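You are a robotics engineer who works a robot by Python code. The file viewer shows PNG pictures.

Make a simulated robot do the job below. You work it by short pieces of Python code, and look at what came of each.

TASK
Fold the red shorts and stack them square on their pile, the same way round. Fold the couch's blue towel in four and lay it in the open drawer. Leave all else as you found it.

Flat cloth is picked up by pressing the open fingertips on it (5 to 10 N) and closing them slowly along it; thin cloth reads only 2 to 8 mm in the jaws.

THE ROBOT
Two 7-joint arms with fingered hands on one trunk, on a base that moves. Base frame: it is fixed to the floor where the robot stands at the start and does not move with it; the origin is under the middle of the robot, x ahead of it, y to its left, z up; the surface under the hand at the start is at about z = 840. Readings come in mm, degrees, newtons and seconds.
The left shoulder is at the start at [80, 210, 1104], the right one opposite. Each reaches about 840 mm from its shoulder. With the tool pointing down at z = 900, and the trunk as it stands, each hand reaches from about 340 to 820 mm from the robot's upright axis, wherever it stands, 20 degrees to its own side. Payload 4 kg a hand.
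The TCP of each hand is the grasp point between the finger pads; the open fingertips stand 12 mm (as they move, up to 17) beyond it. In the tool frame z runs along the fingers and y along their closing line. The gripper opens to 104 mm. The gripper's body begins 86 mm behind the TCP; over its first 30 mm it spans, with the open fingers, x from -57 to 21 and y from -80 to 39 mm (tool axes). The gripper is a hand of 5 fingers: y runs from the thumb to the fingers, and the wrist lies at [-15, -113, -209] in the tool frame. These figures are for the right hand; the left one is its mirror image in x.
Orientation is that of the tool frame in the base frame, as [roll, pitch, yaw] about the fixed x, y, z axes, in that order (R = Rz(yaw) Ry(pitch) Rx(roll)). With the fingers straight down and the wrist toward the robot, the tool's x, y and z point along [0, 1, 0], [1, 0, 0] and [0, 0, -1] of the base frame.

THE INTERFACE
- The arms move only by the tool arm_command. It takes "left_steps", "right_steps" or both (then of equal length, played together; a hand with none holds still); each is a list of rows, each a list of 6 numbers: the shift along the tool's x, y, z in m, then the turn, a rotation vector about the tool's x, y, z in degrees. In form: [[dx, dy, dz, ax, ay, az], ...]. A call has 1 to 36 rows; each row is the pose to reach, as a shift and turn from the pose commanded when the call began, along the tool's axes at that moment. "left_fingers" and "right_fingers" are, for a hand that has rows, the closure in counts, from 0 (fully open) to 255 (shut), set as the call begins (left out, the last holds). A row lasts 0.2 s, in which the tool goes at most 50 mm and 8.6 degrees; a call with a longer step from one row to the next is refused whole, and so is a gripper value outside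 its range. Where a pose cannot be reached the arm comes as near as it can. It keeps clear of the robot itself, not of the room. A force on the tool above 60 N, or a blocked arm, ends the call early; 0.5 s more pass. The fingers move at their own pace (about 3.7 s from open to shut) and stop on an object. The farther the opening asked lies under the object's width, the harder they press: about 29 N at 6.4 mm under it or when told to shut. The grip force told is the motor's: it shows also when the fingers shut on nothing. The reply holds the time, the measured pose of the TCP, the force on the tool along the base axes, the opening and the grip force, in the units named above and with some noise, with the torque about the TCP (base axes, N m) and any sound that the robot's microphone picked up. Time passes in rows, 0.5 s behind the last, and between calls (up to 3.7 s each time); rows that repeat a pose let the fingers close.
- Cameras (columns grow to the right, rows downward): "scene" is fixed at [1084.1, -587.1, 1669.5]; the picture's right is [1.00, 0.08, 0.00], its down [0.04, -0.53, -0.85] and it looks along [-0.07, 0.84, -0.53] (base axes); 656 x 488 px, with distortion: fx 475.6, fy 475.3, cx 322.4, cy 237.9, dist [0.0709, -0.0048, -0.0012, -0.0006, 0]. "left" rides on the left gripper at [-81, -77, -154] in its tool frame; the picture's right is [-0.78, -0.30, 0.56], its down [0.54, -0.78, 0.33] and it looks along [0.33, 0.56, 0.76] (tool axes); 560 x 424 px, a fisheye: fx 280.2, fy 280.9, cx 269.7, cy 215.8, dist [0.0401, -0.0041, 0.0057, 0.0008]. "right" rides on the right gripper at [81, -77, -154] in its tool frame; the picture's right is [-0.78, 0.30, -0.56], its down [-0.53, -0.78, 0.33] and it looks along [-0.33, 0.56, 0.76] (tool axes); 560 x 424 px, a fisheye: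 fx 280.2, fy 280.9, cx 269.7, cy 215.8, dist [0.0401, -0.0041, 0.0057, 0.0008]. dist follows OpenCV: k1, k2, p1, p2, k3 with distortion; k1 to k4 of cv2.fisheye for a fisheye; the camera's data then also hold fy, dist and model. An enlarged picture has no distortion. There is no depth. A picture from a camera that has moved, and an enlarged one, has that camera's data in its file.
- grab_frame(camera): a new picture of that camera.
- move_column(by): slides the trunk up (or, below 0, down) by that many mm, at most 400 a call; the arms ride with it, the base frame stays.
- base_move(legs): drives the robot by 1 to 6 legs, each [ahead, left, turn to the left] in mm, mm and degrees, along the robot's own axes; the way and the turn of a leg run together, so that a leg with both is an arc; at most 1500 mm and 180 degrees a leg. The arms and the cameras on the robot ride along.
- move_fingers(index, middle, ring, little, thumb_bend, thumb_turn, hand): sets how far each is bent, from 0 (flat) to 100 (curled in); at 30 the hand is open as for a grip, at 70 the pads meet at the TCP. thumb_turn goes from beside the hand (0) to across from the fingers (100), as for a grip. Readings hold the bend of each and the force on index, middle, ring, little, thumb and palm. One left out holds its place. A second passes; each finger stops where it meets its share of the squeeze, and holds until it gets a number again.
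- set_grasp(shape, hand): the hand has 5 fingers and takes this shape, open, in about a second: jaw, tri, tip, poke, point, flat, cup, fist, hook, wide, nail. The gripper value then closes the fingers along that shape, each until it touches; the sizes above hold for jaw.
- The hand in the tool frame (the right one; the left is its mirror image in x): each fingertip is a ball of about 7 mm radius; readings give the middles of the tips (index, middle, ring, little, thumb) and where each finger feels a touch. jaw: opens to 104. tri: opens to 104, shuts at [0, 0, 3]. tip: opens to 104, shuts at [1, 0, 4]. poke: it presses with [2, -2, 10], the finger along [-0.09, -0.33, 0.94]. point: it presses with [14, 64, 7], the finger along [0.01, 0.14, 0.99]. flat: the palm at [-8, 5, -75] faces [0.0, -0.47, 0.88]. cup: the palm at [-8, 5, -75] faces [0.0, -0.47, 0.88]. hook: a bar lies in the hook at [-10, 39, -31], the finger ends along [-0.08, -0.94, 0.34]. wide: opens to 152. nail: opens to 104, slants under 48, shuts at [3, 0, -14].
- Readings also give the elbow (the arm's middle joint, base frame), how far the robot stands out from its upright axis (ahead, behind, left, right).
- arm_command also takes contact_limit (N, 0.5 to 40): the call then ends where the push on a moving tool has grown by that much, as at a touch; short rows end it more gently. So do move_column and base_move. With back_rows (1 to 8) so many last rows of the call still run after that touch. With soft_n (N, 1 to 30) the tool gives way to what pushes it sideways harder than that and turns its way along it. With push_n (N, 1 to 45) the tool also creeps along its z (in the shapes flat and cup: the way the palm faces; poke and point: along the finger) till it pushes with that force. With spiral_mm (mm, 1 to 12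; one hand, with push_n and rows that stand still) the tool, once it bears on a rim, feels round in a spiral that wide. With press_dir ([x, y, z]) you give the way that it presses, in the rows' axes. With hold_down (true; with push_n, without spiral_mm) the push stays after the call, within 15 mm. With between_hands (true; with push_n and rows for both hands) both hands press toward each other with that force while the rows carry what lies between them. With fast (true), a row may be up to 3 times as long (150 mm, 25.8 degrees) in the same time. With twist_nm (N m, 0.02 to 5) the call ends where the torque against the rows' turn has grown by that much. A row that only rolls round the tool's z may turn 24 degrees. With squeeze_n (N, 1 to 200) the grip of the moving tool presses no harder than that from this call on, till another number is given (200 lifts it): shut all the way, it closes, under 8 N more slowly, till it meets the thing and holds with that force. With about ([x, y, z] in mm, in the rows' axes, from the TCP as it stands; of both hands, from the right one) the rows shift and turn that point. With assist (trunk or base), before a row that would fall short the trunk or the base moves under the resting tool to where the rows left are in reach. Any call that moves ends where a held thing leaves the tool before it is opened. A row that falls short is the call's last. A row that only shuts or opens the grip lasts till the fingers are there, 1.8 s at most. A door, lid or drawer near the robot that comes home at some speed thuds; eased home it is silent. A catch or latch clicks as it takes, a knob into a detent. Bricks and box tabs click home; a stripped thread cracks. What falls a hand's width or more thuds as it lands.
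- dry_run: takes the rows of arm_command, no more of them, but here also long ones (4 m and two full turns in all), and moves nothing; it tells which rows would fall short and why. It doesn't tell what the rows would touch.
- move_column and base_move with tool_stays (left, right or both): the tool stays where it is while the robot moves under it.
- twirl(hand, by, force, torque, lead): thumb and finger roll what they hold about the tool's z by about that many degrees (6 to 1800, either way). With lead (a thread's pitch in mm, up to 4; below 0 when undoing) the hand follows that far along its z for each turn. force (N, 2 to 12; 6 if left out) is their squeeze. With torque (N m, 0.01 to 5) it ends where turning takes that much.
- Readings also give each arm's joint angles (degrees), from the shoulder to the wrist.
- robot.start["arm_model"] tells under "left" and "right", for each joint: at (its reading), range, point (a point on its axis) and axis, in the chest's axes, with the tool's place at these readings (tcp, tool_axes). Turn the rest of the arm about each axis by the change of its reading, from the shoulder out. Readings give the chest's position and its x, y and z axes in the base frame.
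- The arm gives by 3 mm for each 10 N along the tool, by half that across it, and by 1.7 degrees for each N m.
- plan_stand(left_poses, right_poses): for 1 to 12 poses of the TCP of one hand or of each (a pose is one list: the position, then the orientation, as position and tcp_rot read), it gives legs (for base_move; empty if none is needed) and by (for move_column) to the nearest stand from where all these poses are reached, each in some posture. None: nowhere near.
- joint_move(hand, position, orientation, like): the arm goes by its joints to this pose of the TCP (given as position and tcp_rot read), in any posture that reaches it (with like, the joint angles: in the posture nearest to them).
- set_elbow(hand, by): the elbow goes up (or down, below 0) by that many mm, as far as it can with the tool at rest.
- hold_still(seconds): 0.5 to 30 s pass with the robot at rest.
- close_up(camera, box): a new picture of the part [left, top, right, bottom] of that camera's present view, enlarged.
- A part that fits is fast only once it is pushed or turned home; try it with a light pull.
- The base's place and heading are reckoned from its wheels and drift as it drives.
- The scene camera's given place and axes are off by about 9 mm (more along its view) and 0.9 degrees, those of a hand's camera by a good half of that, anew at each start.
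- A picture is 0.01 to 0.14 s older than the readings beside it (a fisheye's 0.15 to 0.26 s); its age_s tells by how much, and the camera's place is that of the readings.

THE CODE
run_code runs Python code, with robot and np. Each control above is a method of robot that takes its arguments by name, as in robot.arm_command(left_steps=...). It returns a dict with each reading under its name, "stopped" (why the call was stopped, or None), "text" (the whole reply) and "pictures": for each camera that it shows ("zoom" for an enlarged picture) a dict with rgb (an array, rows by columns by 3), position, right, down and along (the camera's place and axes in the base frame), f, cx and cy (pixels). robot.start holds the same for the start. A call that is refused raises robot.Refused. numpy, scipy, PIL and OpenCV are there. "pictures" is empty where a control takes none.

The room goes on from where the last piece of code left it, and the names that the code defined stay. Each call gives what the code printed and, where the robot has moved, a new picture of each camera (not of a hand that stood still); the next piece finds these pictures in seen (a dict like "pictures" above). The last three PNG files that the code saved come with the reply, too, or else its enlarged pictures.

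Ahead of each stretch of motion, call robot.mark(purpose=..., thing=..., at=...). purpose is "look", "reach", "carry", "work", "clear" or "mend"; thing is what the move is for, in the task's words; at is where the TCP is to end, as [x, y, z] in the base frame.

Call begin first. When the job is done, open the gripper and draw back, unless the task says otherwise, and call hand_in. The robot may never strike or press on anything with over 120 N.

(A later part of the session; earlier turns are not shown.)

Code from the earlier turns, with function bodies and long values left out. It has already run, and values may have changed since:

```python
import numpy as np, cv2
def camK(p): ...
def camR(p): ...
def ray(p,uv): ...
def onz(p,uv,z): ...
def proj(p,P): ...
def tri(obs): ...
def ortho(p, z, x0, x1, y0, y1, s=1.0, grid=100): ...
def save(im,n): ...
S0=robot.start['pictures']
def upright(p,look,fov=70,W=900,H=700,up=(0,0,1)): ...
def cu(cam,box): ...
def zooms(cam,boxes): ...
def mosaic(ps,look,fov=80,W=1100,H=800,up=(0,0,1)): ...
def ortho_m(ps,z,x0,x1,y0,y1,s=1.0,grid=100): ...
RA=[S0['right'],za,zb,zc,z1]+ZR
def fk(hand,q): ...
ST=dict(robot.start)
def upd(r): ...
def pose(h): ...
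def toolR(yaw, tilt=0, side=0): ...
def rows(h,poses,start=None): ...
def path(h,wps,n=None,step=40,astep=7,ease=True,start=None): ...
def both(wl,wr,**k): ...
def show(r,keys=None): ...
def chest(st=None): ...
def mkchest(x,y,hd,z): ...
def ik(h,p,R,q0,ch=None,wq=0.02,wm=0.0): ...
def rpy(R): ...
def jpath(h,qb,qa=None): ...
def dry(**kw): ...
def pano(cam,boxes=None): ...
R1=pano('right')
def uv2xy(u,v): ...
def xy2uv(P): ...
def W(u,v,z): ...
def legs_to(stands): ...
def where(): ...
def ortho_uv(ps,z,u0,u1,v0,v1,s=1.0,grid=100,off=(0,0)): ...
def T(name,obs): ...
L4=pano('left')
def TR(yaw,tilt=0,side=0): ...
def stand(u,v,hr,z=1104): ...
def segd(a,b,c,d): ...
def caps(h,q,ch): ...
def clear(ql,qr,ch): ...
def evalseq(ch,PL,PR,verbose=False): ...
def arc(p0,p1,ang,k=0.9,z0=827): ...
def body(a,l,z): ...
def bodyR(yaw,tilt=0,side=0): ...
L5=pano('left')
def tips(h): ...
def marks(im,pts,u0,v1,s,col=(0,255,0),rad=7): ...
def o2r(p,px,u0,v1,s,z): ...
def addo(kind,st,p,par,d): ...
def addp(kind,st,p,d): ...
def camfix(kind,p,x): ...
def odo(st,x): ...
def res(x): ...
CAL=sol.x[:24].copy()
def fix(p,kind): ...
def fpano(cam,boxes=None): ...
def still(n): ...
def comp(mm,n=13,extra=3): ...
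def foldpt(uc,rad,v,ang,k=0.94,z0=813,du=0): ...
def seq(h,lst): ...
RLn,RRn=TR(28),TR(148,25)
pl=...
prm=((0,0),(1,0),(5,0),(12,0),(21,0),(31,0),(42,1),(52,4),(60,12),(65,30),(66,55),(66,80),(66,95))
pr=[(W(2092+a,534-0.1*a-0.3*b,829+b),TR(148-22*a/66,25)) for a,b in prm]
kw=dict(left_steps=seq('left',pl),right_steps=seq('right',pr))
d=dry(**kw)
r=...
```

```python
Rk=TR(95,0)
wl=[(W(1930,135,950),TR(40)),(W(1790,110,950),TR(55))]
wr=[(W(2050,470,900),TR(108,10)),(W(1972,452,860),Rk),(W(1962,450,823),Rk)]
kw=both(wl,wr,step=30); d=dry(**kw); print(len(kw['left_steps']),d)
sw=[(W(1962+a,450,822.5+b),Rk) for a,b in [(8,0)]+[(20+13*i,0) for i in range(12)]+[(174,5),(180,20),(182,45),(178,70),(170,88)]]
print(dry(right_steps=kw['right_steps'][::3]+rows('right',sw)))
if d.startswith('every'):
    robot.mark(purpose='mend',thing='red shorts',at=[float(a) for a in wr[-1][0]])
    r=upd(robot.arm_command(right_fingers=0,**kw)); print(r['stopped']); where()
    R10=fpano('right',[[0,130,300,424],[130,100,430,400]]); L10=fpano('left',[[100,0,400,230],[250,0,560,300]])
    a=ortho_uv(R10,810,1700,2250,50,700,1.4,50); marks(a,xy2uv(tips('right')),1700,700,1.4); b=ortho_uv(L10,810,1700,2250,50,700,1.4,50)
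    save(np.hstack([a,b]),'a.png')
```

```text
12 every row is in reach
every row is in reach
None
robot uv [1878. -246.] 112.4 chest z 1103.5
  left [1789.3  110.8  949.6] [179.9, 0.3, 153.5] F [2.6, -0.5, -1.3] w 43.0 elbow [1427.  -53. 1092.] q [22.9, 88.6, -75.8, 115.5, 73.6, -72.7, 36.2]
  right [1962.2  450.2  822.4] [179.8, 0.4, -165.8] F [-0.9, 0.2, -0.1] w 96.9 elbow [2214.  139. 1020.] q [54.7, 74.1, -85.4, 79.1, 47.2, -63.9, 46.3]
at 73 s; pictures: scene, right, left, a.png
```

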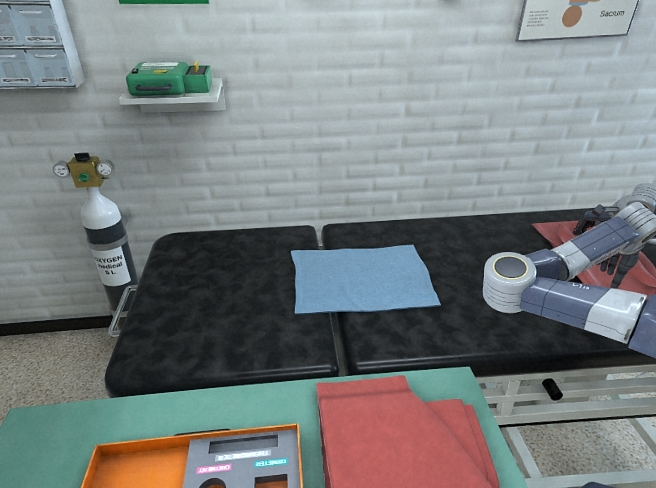

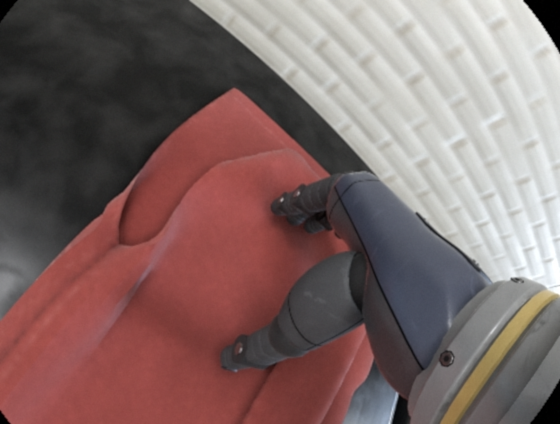

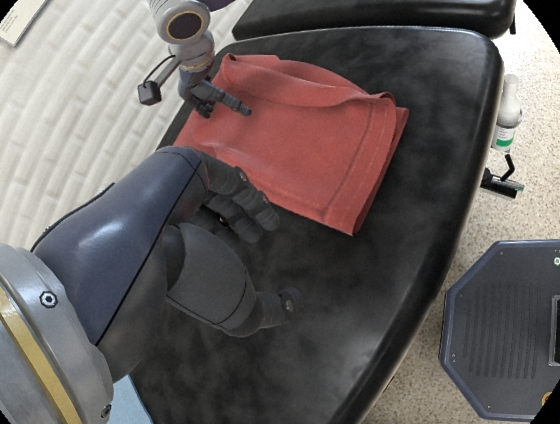

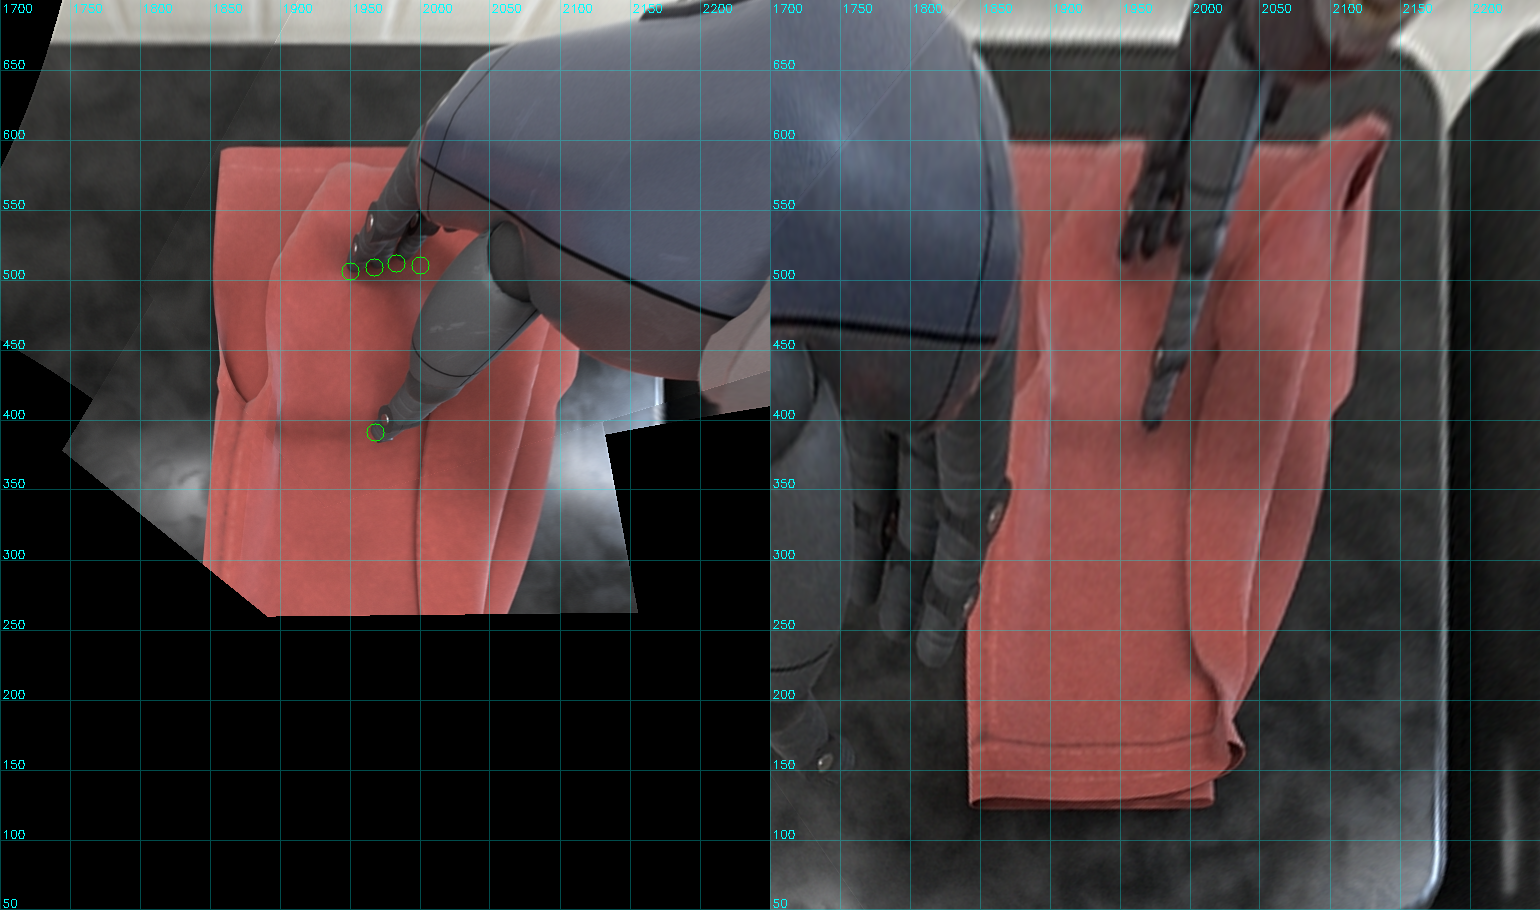

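```python
sw=[(W(1962+a,450,821.5+b),Rk) for a,b in [(8,0)]+[(20+13*i,0) for i in range(12)]+[(174,3),(183,16),(186,42),(180,68),(168,88)]]
robot.mark(purpose='mend',thing='red shorts',at=[float(a) for a in sw[-1][0]])
r=upd(robot.arm_command(right_steps=rows('right',sw))); print(r['stopped']); where()
def look2(z=810,u0=1700,u1=2250,v0=50,v1=700,s=1.4,name='a.png',bl=None,br=None):
    global Rv,Lv
    Rv=fpano('right',br); Lv=fpano('left',bl)
    a=ortho_uv(Rv,z,u0,u1,v0,v1,s,50); b=ortho_uv(Lv,z,u0,u1,v0,v1,s,50)
    marks(a,xy2uv(tips('right')),u0,v1,s); marks(b,xy2uv(tips('left')),u0,v1,s)
    save(np.hstack([b,a]),name)
look2()
```

```text
None
robot uv [1878. -246.] 112.4 chest z 1103.6
  left [1789.2  110.9  949.5] [179.9, 0.3, 153.5] F [2.6, -0.3, -1.1] w 43.0 elbow [1427.  -53. 1092.] q [22.9, 88.6, -75.9, 115.4, 73.6, -72.6, 36.1]
  right [2130.4  449.6  909.1] [-179.9, -0.3, -166.3] F [-0.3, -0.2, -1.1] w 96.9 elbow [2291.   73. 1064.] q [74.6, 83.3, -78.0, 77.3, 68.7, -65.0, 20.2]
at 86 s; pictures: scene, right, a.png
```

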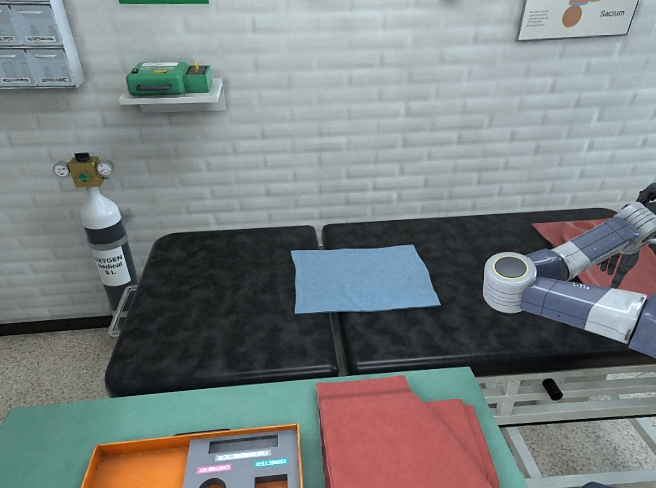

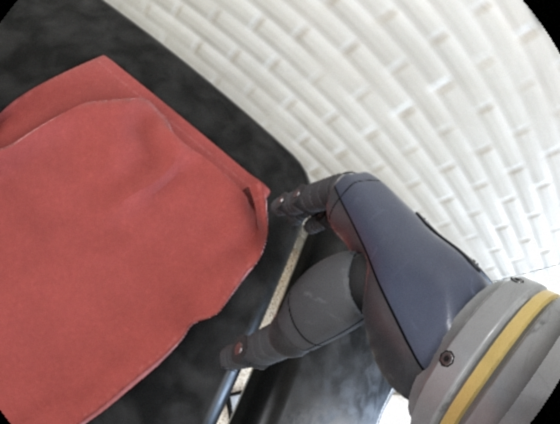

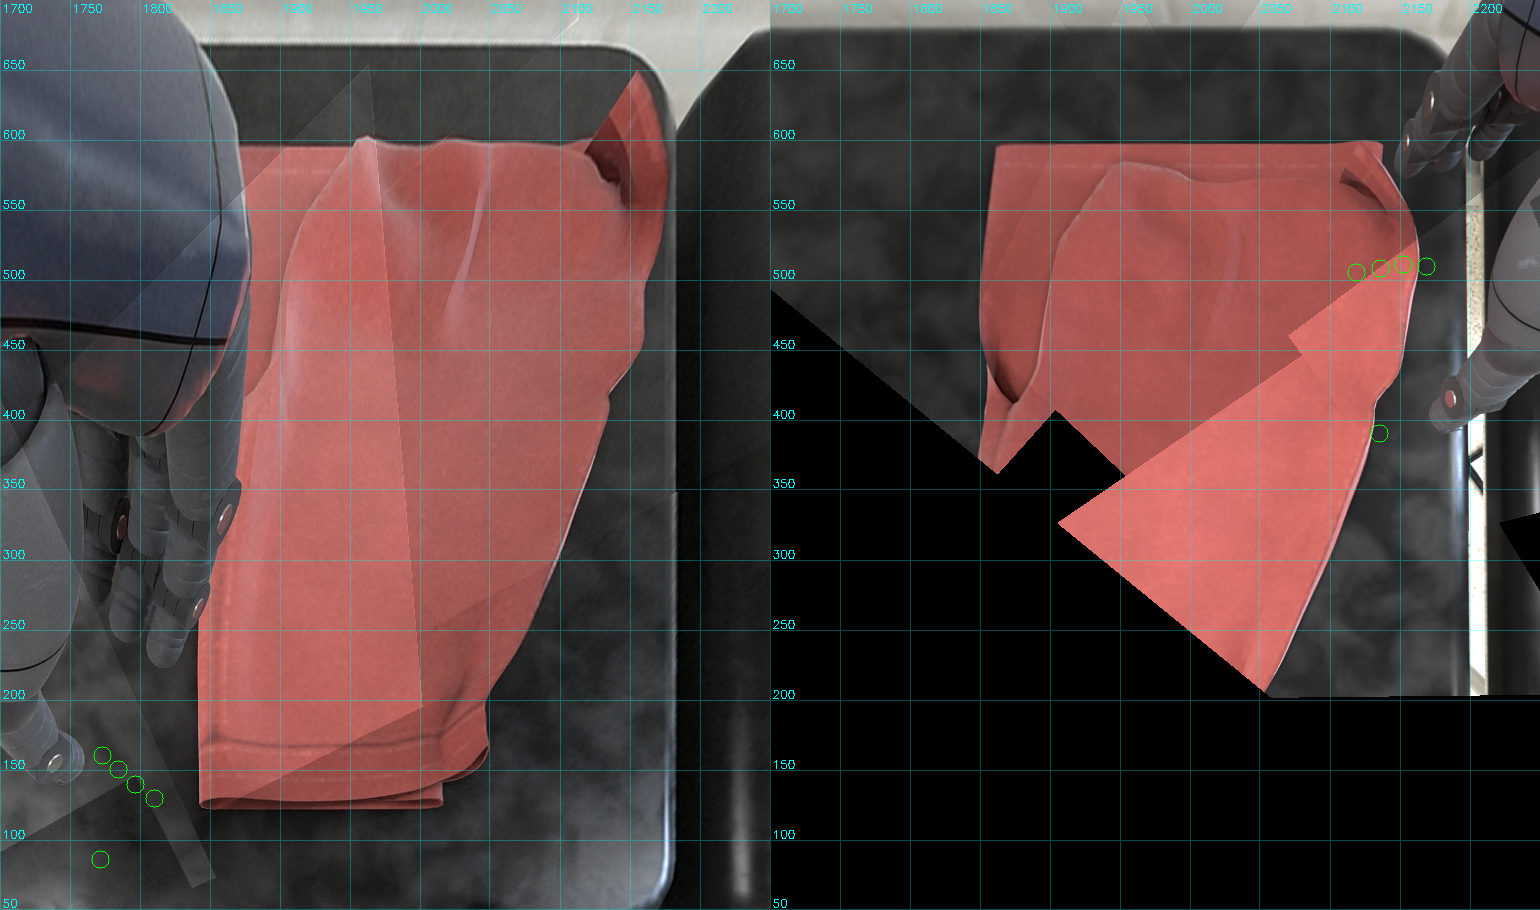

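```python
a=cu('right',[70,60,290,280]); b=cu('left',[170,20,320,170]); c=cu('left',[320,50,440,170])
save(np.hstack([a['rgb'],b['rgb'],c['rgb']]),'a.png')
d=cu('scene',[520,195,630,277]); save(d['rgb'],'b.png')
m=mosaic([fix(b,'left')],W(2020,560,815)-b['position'],45,1000,600); save(m['rgb'],'c.png')
```

```text
at 90 s; pictures: a.png, b.png, c.png
```

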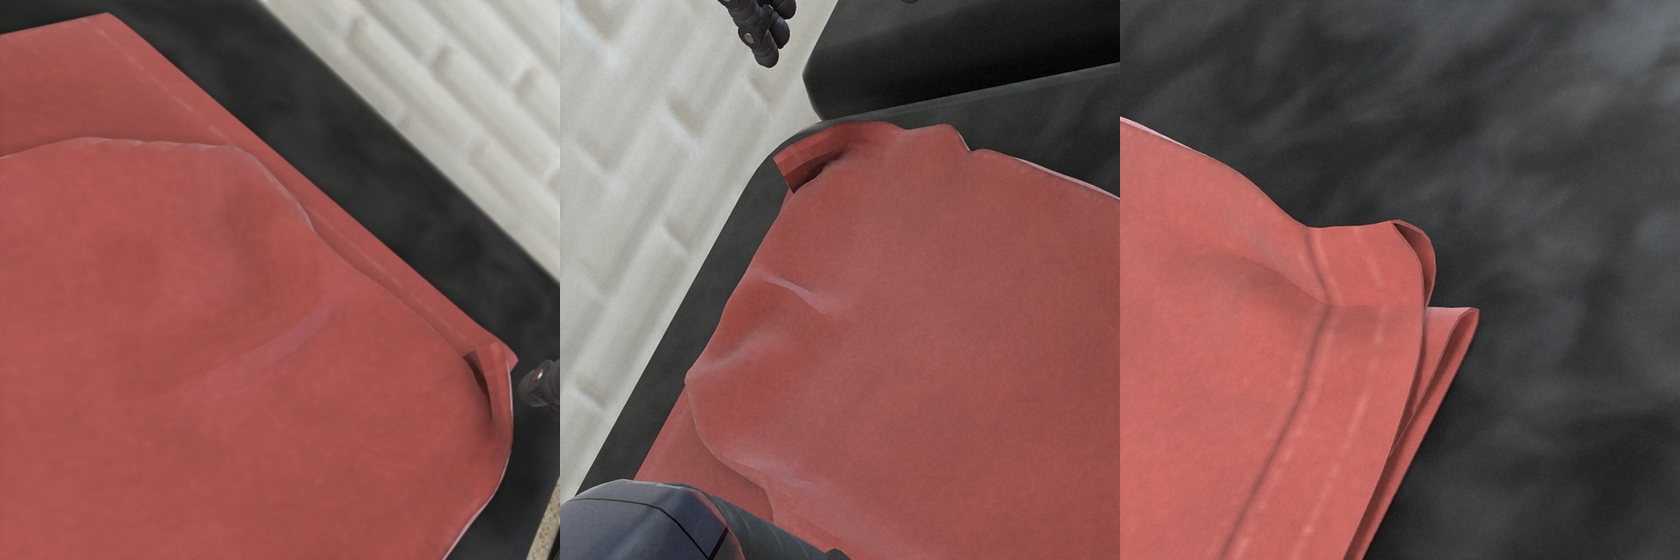

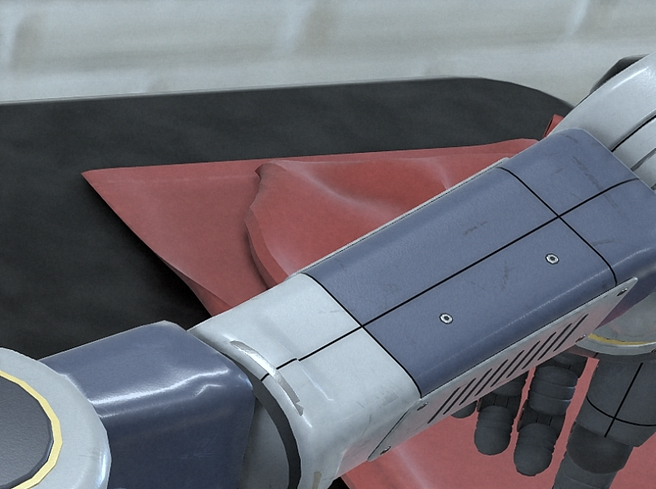

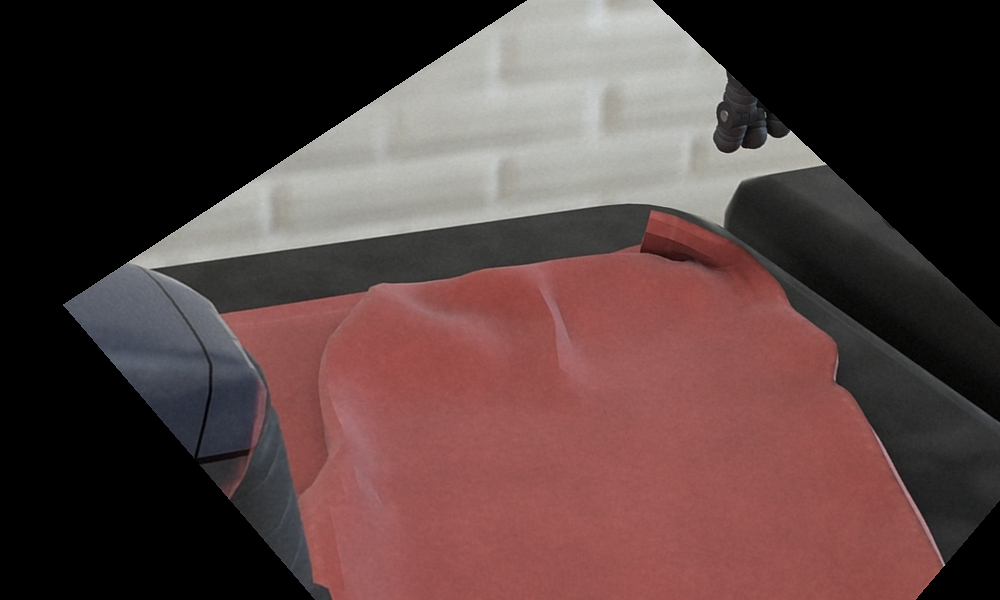

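```python
Rf=TR(152)
wr=[(W(1990,470,890),TR(130)),(W(1914,472,855),Rf),(W(1910,470,821),Rf)]
ps=path('right',wr,step=30); d=dry(right_steps=rows('right',ps)); print(len(ps),d)
if d.startswith('every'):
    robot.mark(purpose='mend',thing='red shorts',at=[float(a) for a in wr[-1][0]])
    r=upd(robot.arm_command(right_steps=rows('right',ps),right_fingers=155)); print(r['stopped']); where()
    Rv=fpano('right',[[130,130,400,400]]); a=ortho_uv(Rv,810,1780,2100,350,650,2.5,50); marks(a,xy2uv(tips('right')),1780,650,2.5); save(a,'a.png'); save(Rv[1]['rgb'],'b.png')
```

```text
12 every row is in reach
None
robot uv [1878. -246.] 112.4 chest z 1104.3
  left [1789.1  110.8  949.5] [179.9, 0.3, 153.5] F [2.6, -0.7, -1.0] w 43.0 elbow [1427.  -53. 1092.] q [22.9, 88.6, -76.0, 115.5, 73.4, -72.6, 36.3]
  right [1909.5  469.9  820.7] [-179.9, 0.1, -108.5] F [0.6, -0.4, 0.8] w 40.6 elbow [2165.  166. 1015.] q [43.6, 73.8, -73.5, 50.3, 90.7, -62.6, -42.0]
at 95 s; pictures: scene, right, a.png, b.png
```

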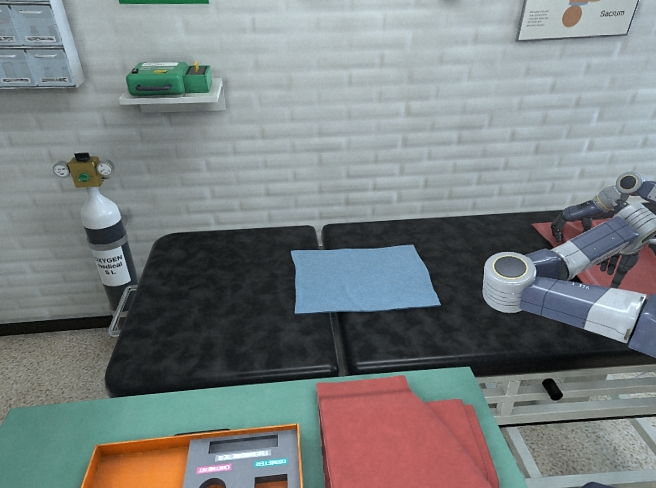

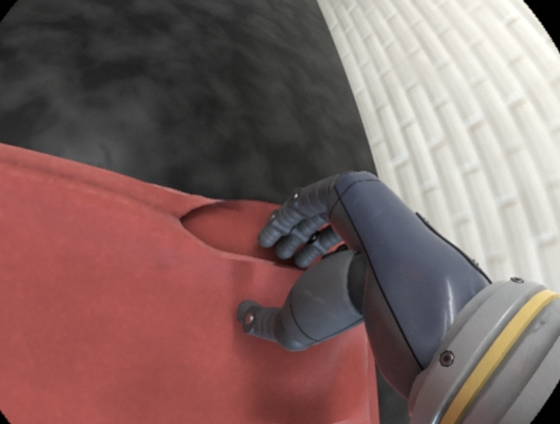

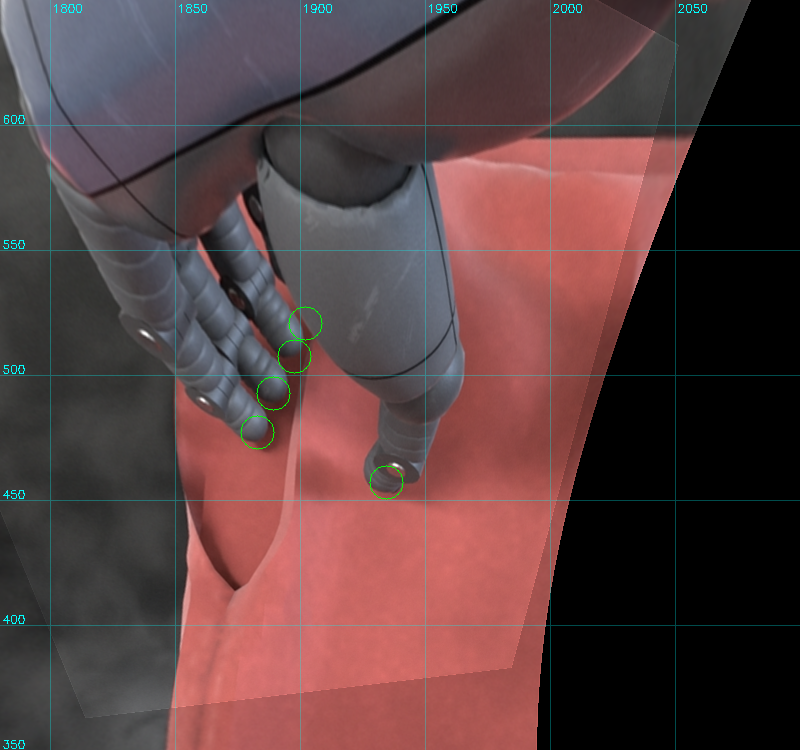

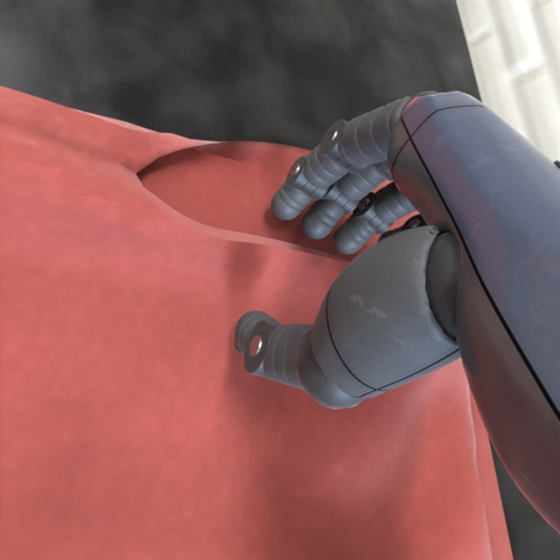

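```python
robot.mark(purpose='mend',thing='red shorts',at=[float(a) for a in W(1895,463,850)])
ps=[(W(1910,470-min(7,i),818.5),Rf) for i in range(1,10)]
r=upd(robot.arm_command(right_steps=rows('right',ps),right_fingers=255)); print(r['stopped']); where(); print(ST['right_fingertips'],ST['right_gripper_force'])
a=cu('right',[130,130,400,400])
ps=path('right',[(W(1897,463,850),Rf)],step=12)
r=upd(robot.arm_command(right_steps=rows('right',ps))); print(r['stopped']); where(); print(ST['right_fingertips'],ST['right_gripper_force'])
b=cu('right',[130,130,400,400]); save(np.hstack([a['rgb'],b['rgb']]),'b.png')
look2(br=[[130,130,400,400],[0,150,280,424]],bl=[[170,20,320,170],[250,20,450,260]])
```

```text
None
robot uv [1878. -246.] 112.4 chest z 1104.3
  left [1789.   110.7  949.5] [179.9, 0.3, 153.5] F [2.3, -0.8, -0.8] w 43.0 elbow [1427.  -53. 1092.] q [22.9, 88.6, -76.0, 115.5, 73.4, -72.6, 36.3]
  right [1910.2  462.5  819.3] [-179.9, 0.0, -109.0] F [0.0, 1.4, 0.9] w 0.0 elbow [2171.  162. 1012.] q [45.1, 73.1, -74.0, 53.2, 89.6, -62.2, -39.9]
[[6.4, 2.2, 3.9], [-13.6, -0.5, 4.0], [-28.0, -0.1, -0.2], [-43.0, 2.1, -12.8], [0.0, -9.1, 3.6]] 29.3
None
robot uv [1878. -246.] 112.4 chest z 1103.5
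  left [1789.1  110.7  949.4] [179.9, 0.3, 153.5] F [2.4, -0.8, -0.7] w 43.0 elbow [1427.  -53. 1092.] q [22.9, 88.7, -75.8, 115.5, 73.6, -72.7, 36.3]
  right [1896.6  462.9  849.4] [179.8, -0.3, -109.4] F [0.0, 0.0, -0.6] w 0.0 elbow [2168.  169. 1028.] q [44.0, 76.5, -73.8, 54.3, 90.7, -63.6, -36.1]
[[6.4, 2.2, 3.9], [-13.6, -0.5, 4.0], [-28.0, -0.1, -0.2], [-43.0, 2.1, -12.8], [-1.2, -8.1, 3.4]] 28.8
at 102 s; pictures: scene, right, b.png, a.png
```

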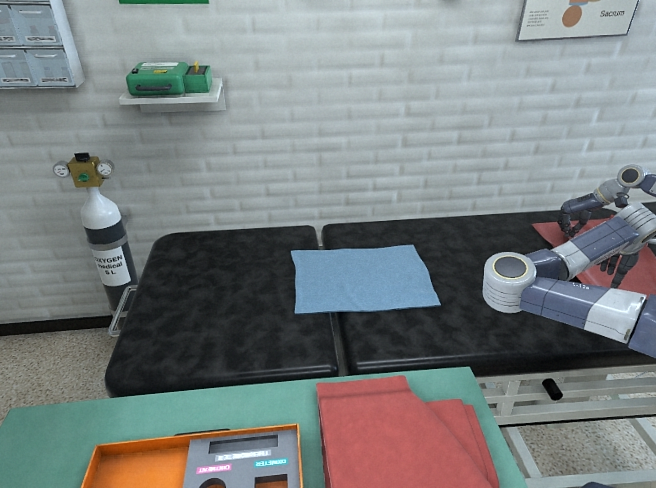

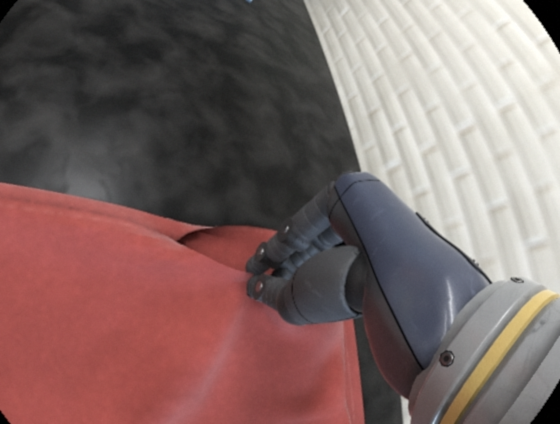

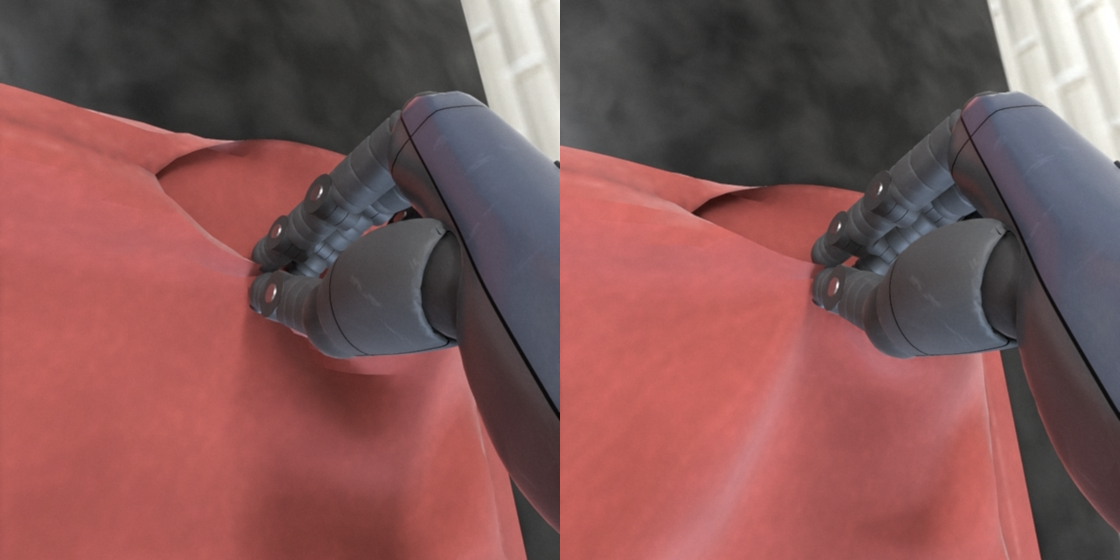

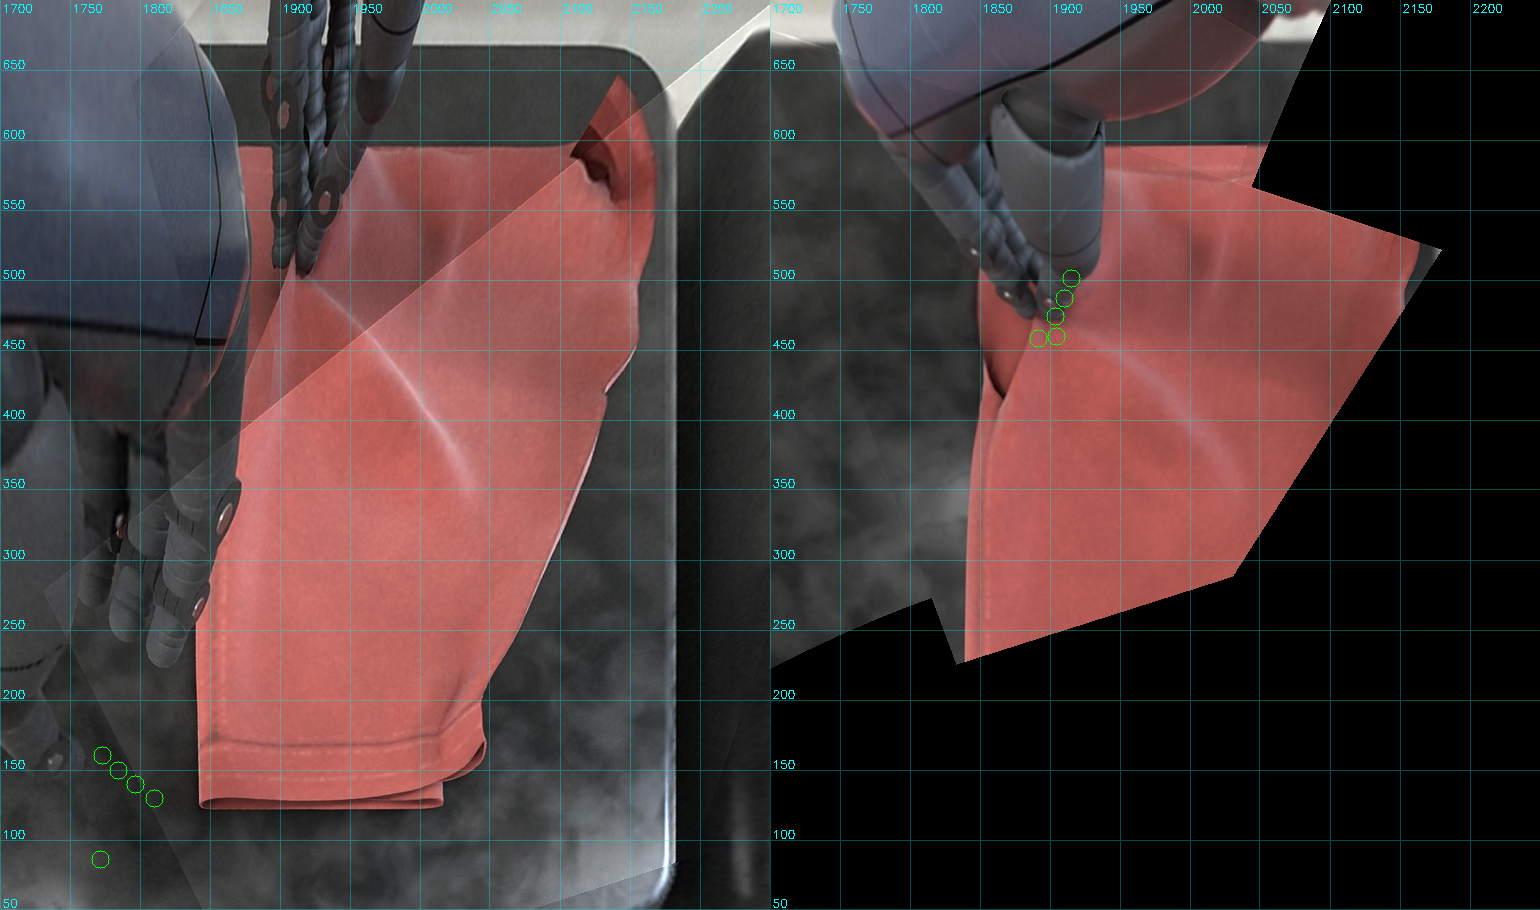

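```python
robot.mark(purpose='mend',thing='red shorts',at=[float(a) for a in W(1856,466,830)])
ps=path('right',[(W(1872,465,845),Rf),(W(1856,466,830),Rf)],step=9)
r=upd(robot.arm_command(right_steps=rows('right',ps))); print(r['stopped']); where(); print(ST['right_fingertips'],ST['right_gripper_force'])
look2(br=[[130,130,400,400],[0,150,280,424]],bl=[[170,20,320,170],[250,20,450,260]])
```

```text
None
robot uv [1878. -246.] 112.4 chest z 1103.5
  left [1789.1  110.8  949.5] [179.9, 0.3, 153.5] F [2.4, -0.7, -0.8] w 43.0 elbow [1427.  -53. 1092.] q [22.9, 88.7, -75.8, 115.5, 73.6, -72.7, 36.3]
  right [1856.8  466.3  829.8] [-179.8, 0.2, -108.9] F [0.8, -0.5, -0.5] w 0.0 elbow [2139.  180. 1022.] q [37.9, 75.2, -74.1, 50.6, 88.3, -60.7, -34.8]
[[6.4, 2.2, 3.9], [-13.6, -0.5, 4.0], [-28.0, -0.1, -0.2], [-43.0, 2.1, -12.8], [-1.2, -8.1, 3.4]] 28.9
at 104 s; pictures: scene, right, a.png
```

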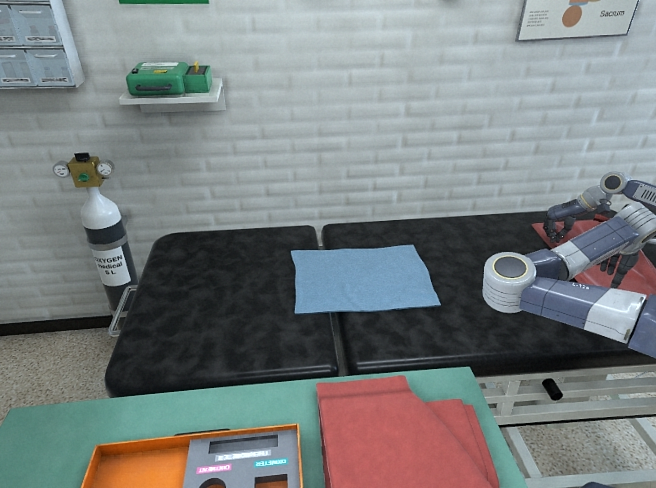

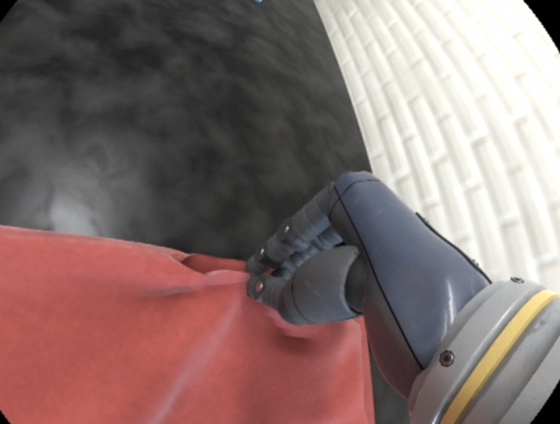

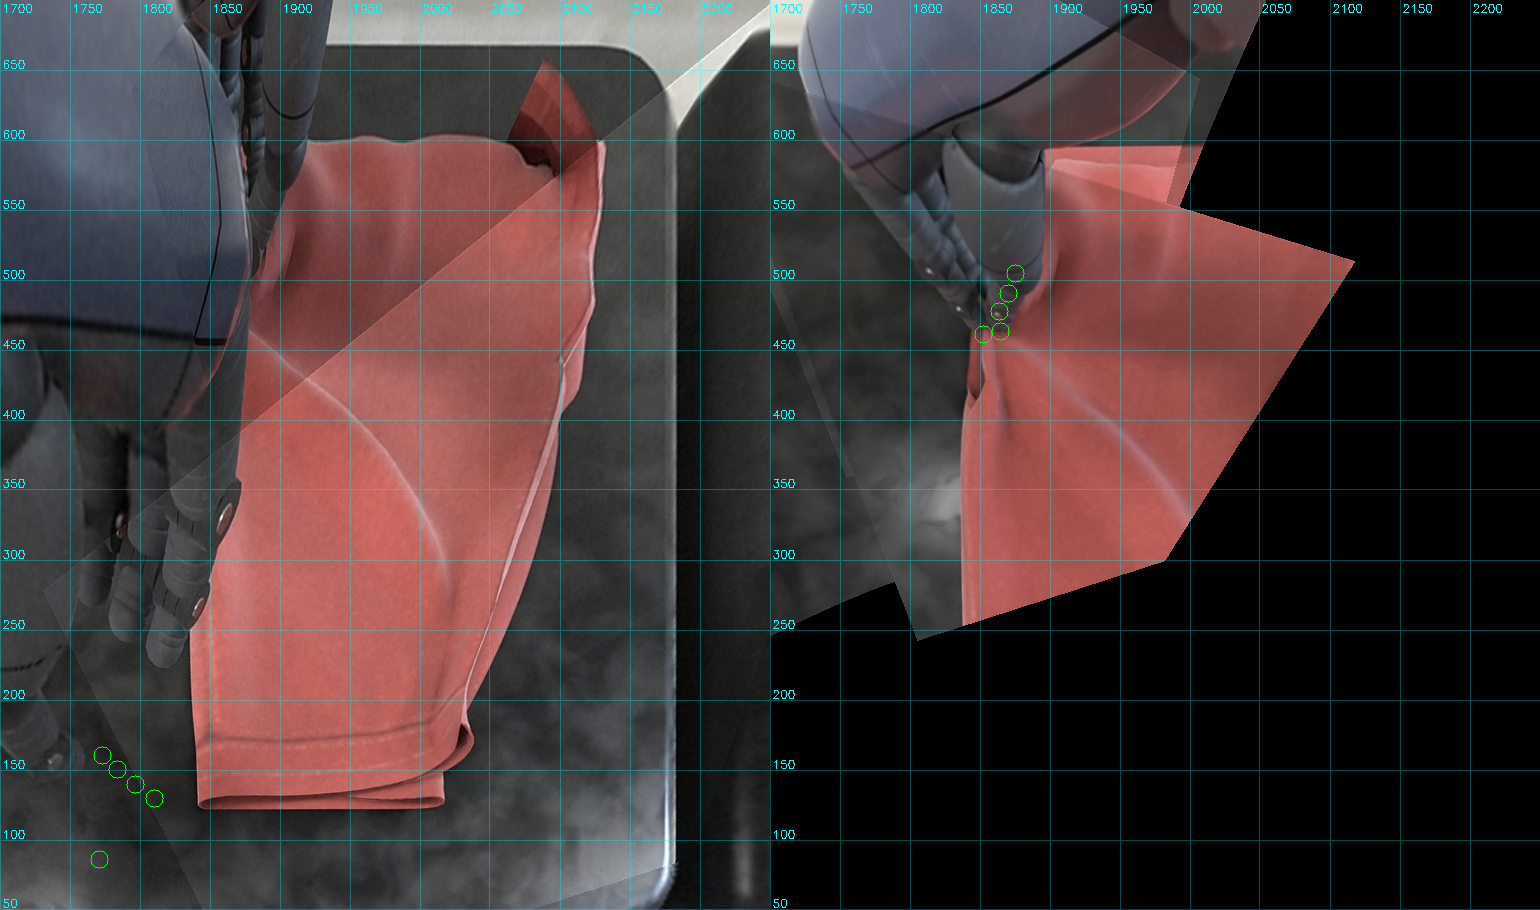

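```python
robot.mark(purpose='clear',thing='red shorts',at=[float(a) for a in W(1890,370,960)])
ps=[(W(1856,466,829),Rf),(W(1856,466,830),Rf),(W(1855,466,834),Rf)]
ps+=path('right',[(W(1856,464,875),Rf),(W(1890,375,965),TR(137,5))],step=30,start=ps[-1])
kw=dict(right_steps=rows('right',ps)); d=dry(**kw); print(d)
r=upd(robot.arm_command(right_fingers=110,**kw)); print(r['stopped'])
L=legs_to([(1945,-230,90)]); print(L)
robot.mark(purpose='reach',thing='red shorts',at=[float(a) for a in W(2000,118,950)])
r=upd(robot.base_move(legs=L)); print(r['stopped']); where()
look2(z=808)
```

```text
every row is in reach
None
[[3.051882378009545, -68.93185797874834, -22.400000000000006]]
None
robot uv [1946. -231.] 90.1 chest z 1103.6
  left [2000.   133.7  949.5] [-179.9, 0.2, 131.1] F [2.2, -0.6, -0.1] w 43.0 elbow [1600.  120. 1092.] q [23.0, 88.7, -75.8, 115.5, 73.7, -72.7, 36.1]
  right [2193.6  339.1  964.4] [174.6, -0.2, -146.2] F [-0.3, -0.1, -0.6] w 58.4 elbow [2422.  -15. 1076.] q [59.1, 85.9, -73.2, 91.0, 81.7, -64.5, 6.0]
at 108 s; pictures: scene, right, left, a.png
```

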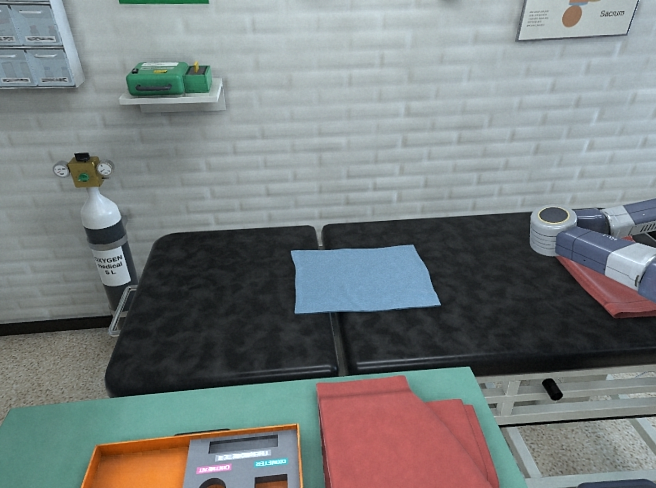

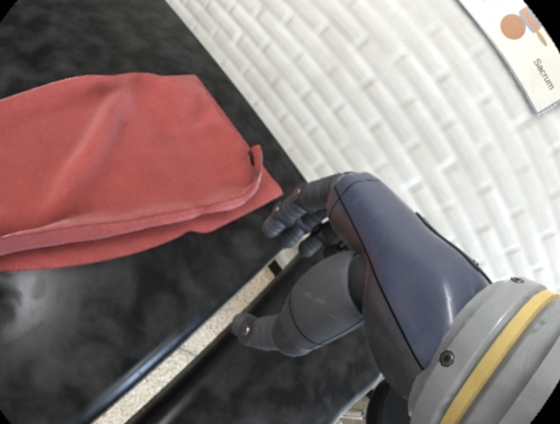

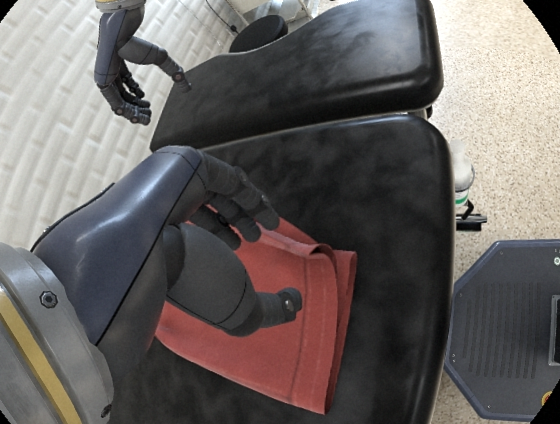

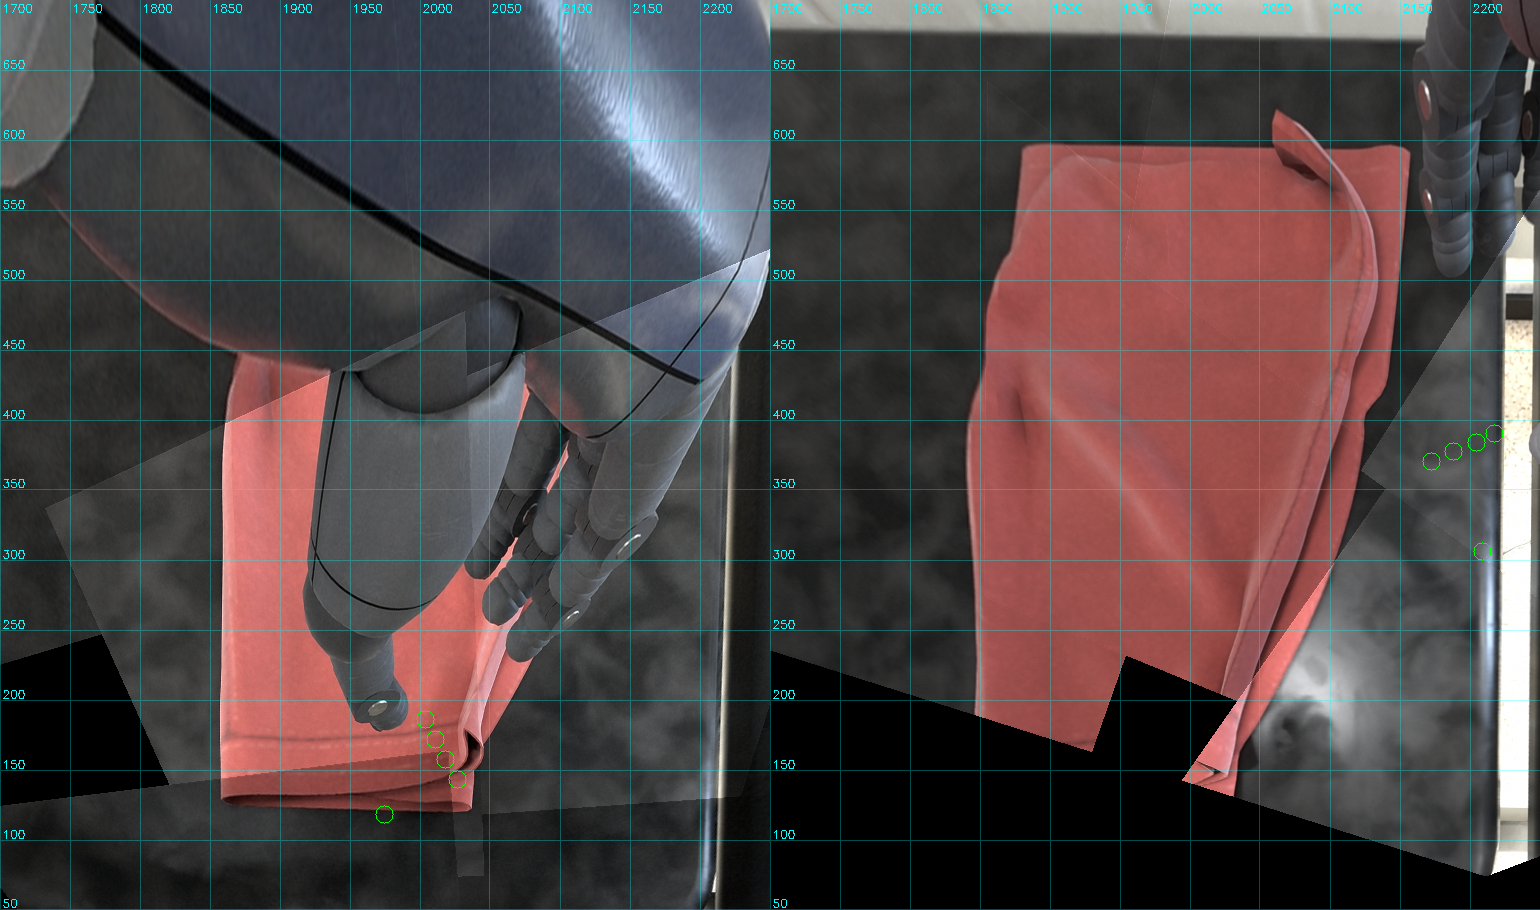

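```python
def fix0(p,kind):
    q=fix(p,kind)
    if kind!='scene':
        Ro,to=odo(0,CAL); q['position']=Ro.apply(q['position'])+to
        for k in('right','down','along'): q[k]=Ro.apply(q[k])
    return q
zp=cu('scene',[300,350,510,488])
zt=858
a=ortho_uv([fix(S0['scene'],'scene'),fix(zp,'scene')],zt,1000,1450,-450,0,1.6,50)
b=ortho_uv([fix0(p,'right') for p in RA],zt,1000,1450,-450,0,1.6,50)
c=ortho_uv([fix(p,'left') for p in L5],zt,1000,1450,-450,0,1.6,50)
d=ortho_uv([fix0(p,'right') for p in R1],zt,1000,1450,-450,0,1.6,50)
save(np.vstack([np.hstack([a,b]),np.hstack([c,d])]),'a.png')
save(mosaic(L4,W(1250,-180,850)-L4[0]['position'],70)['rgb'],'b.png')
save(mosaic(RA,W(1130,-150,850)-RA[0]['position'],35)['rgb'],'c.png')
```

```text
at 108 s; pictures: a.png, b.png, c.png
```

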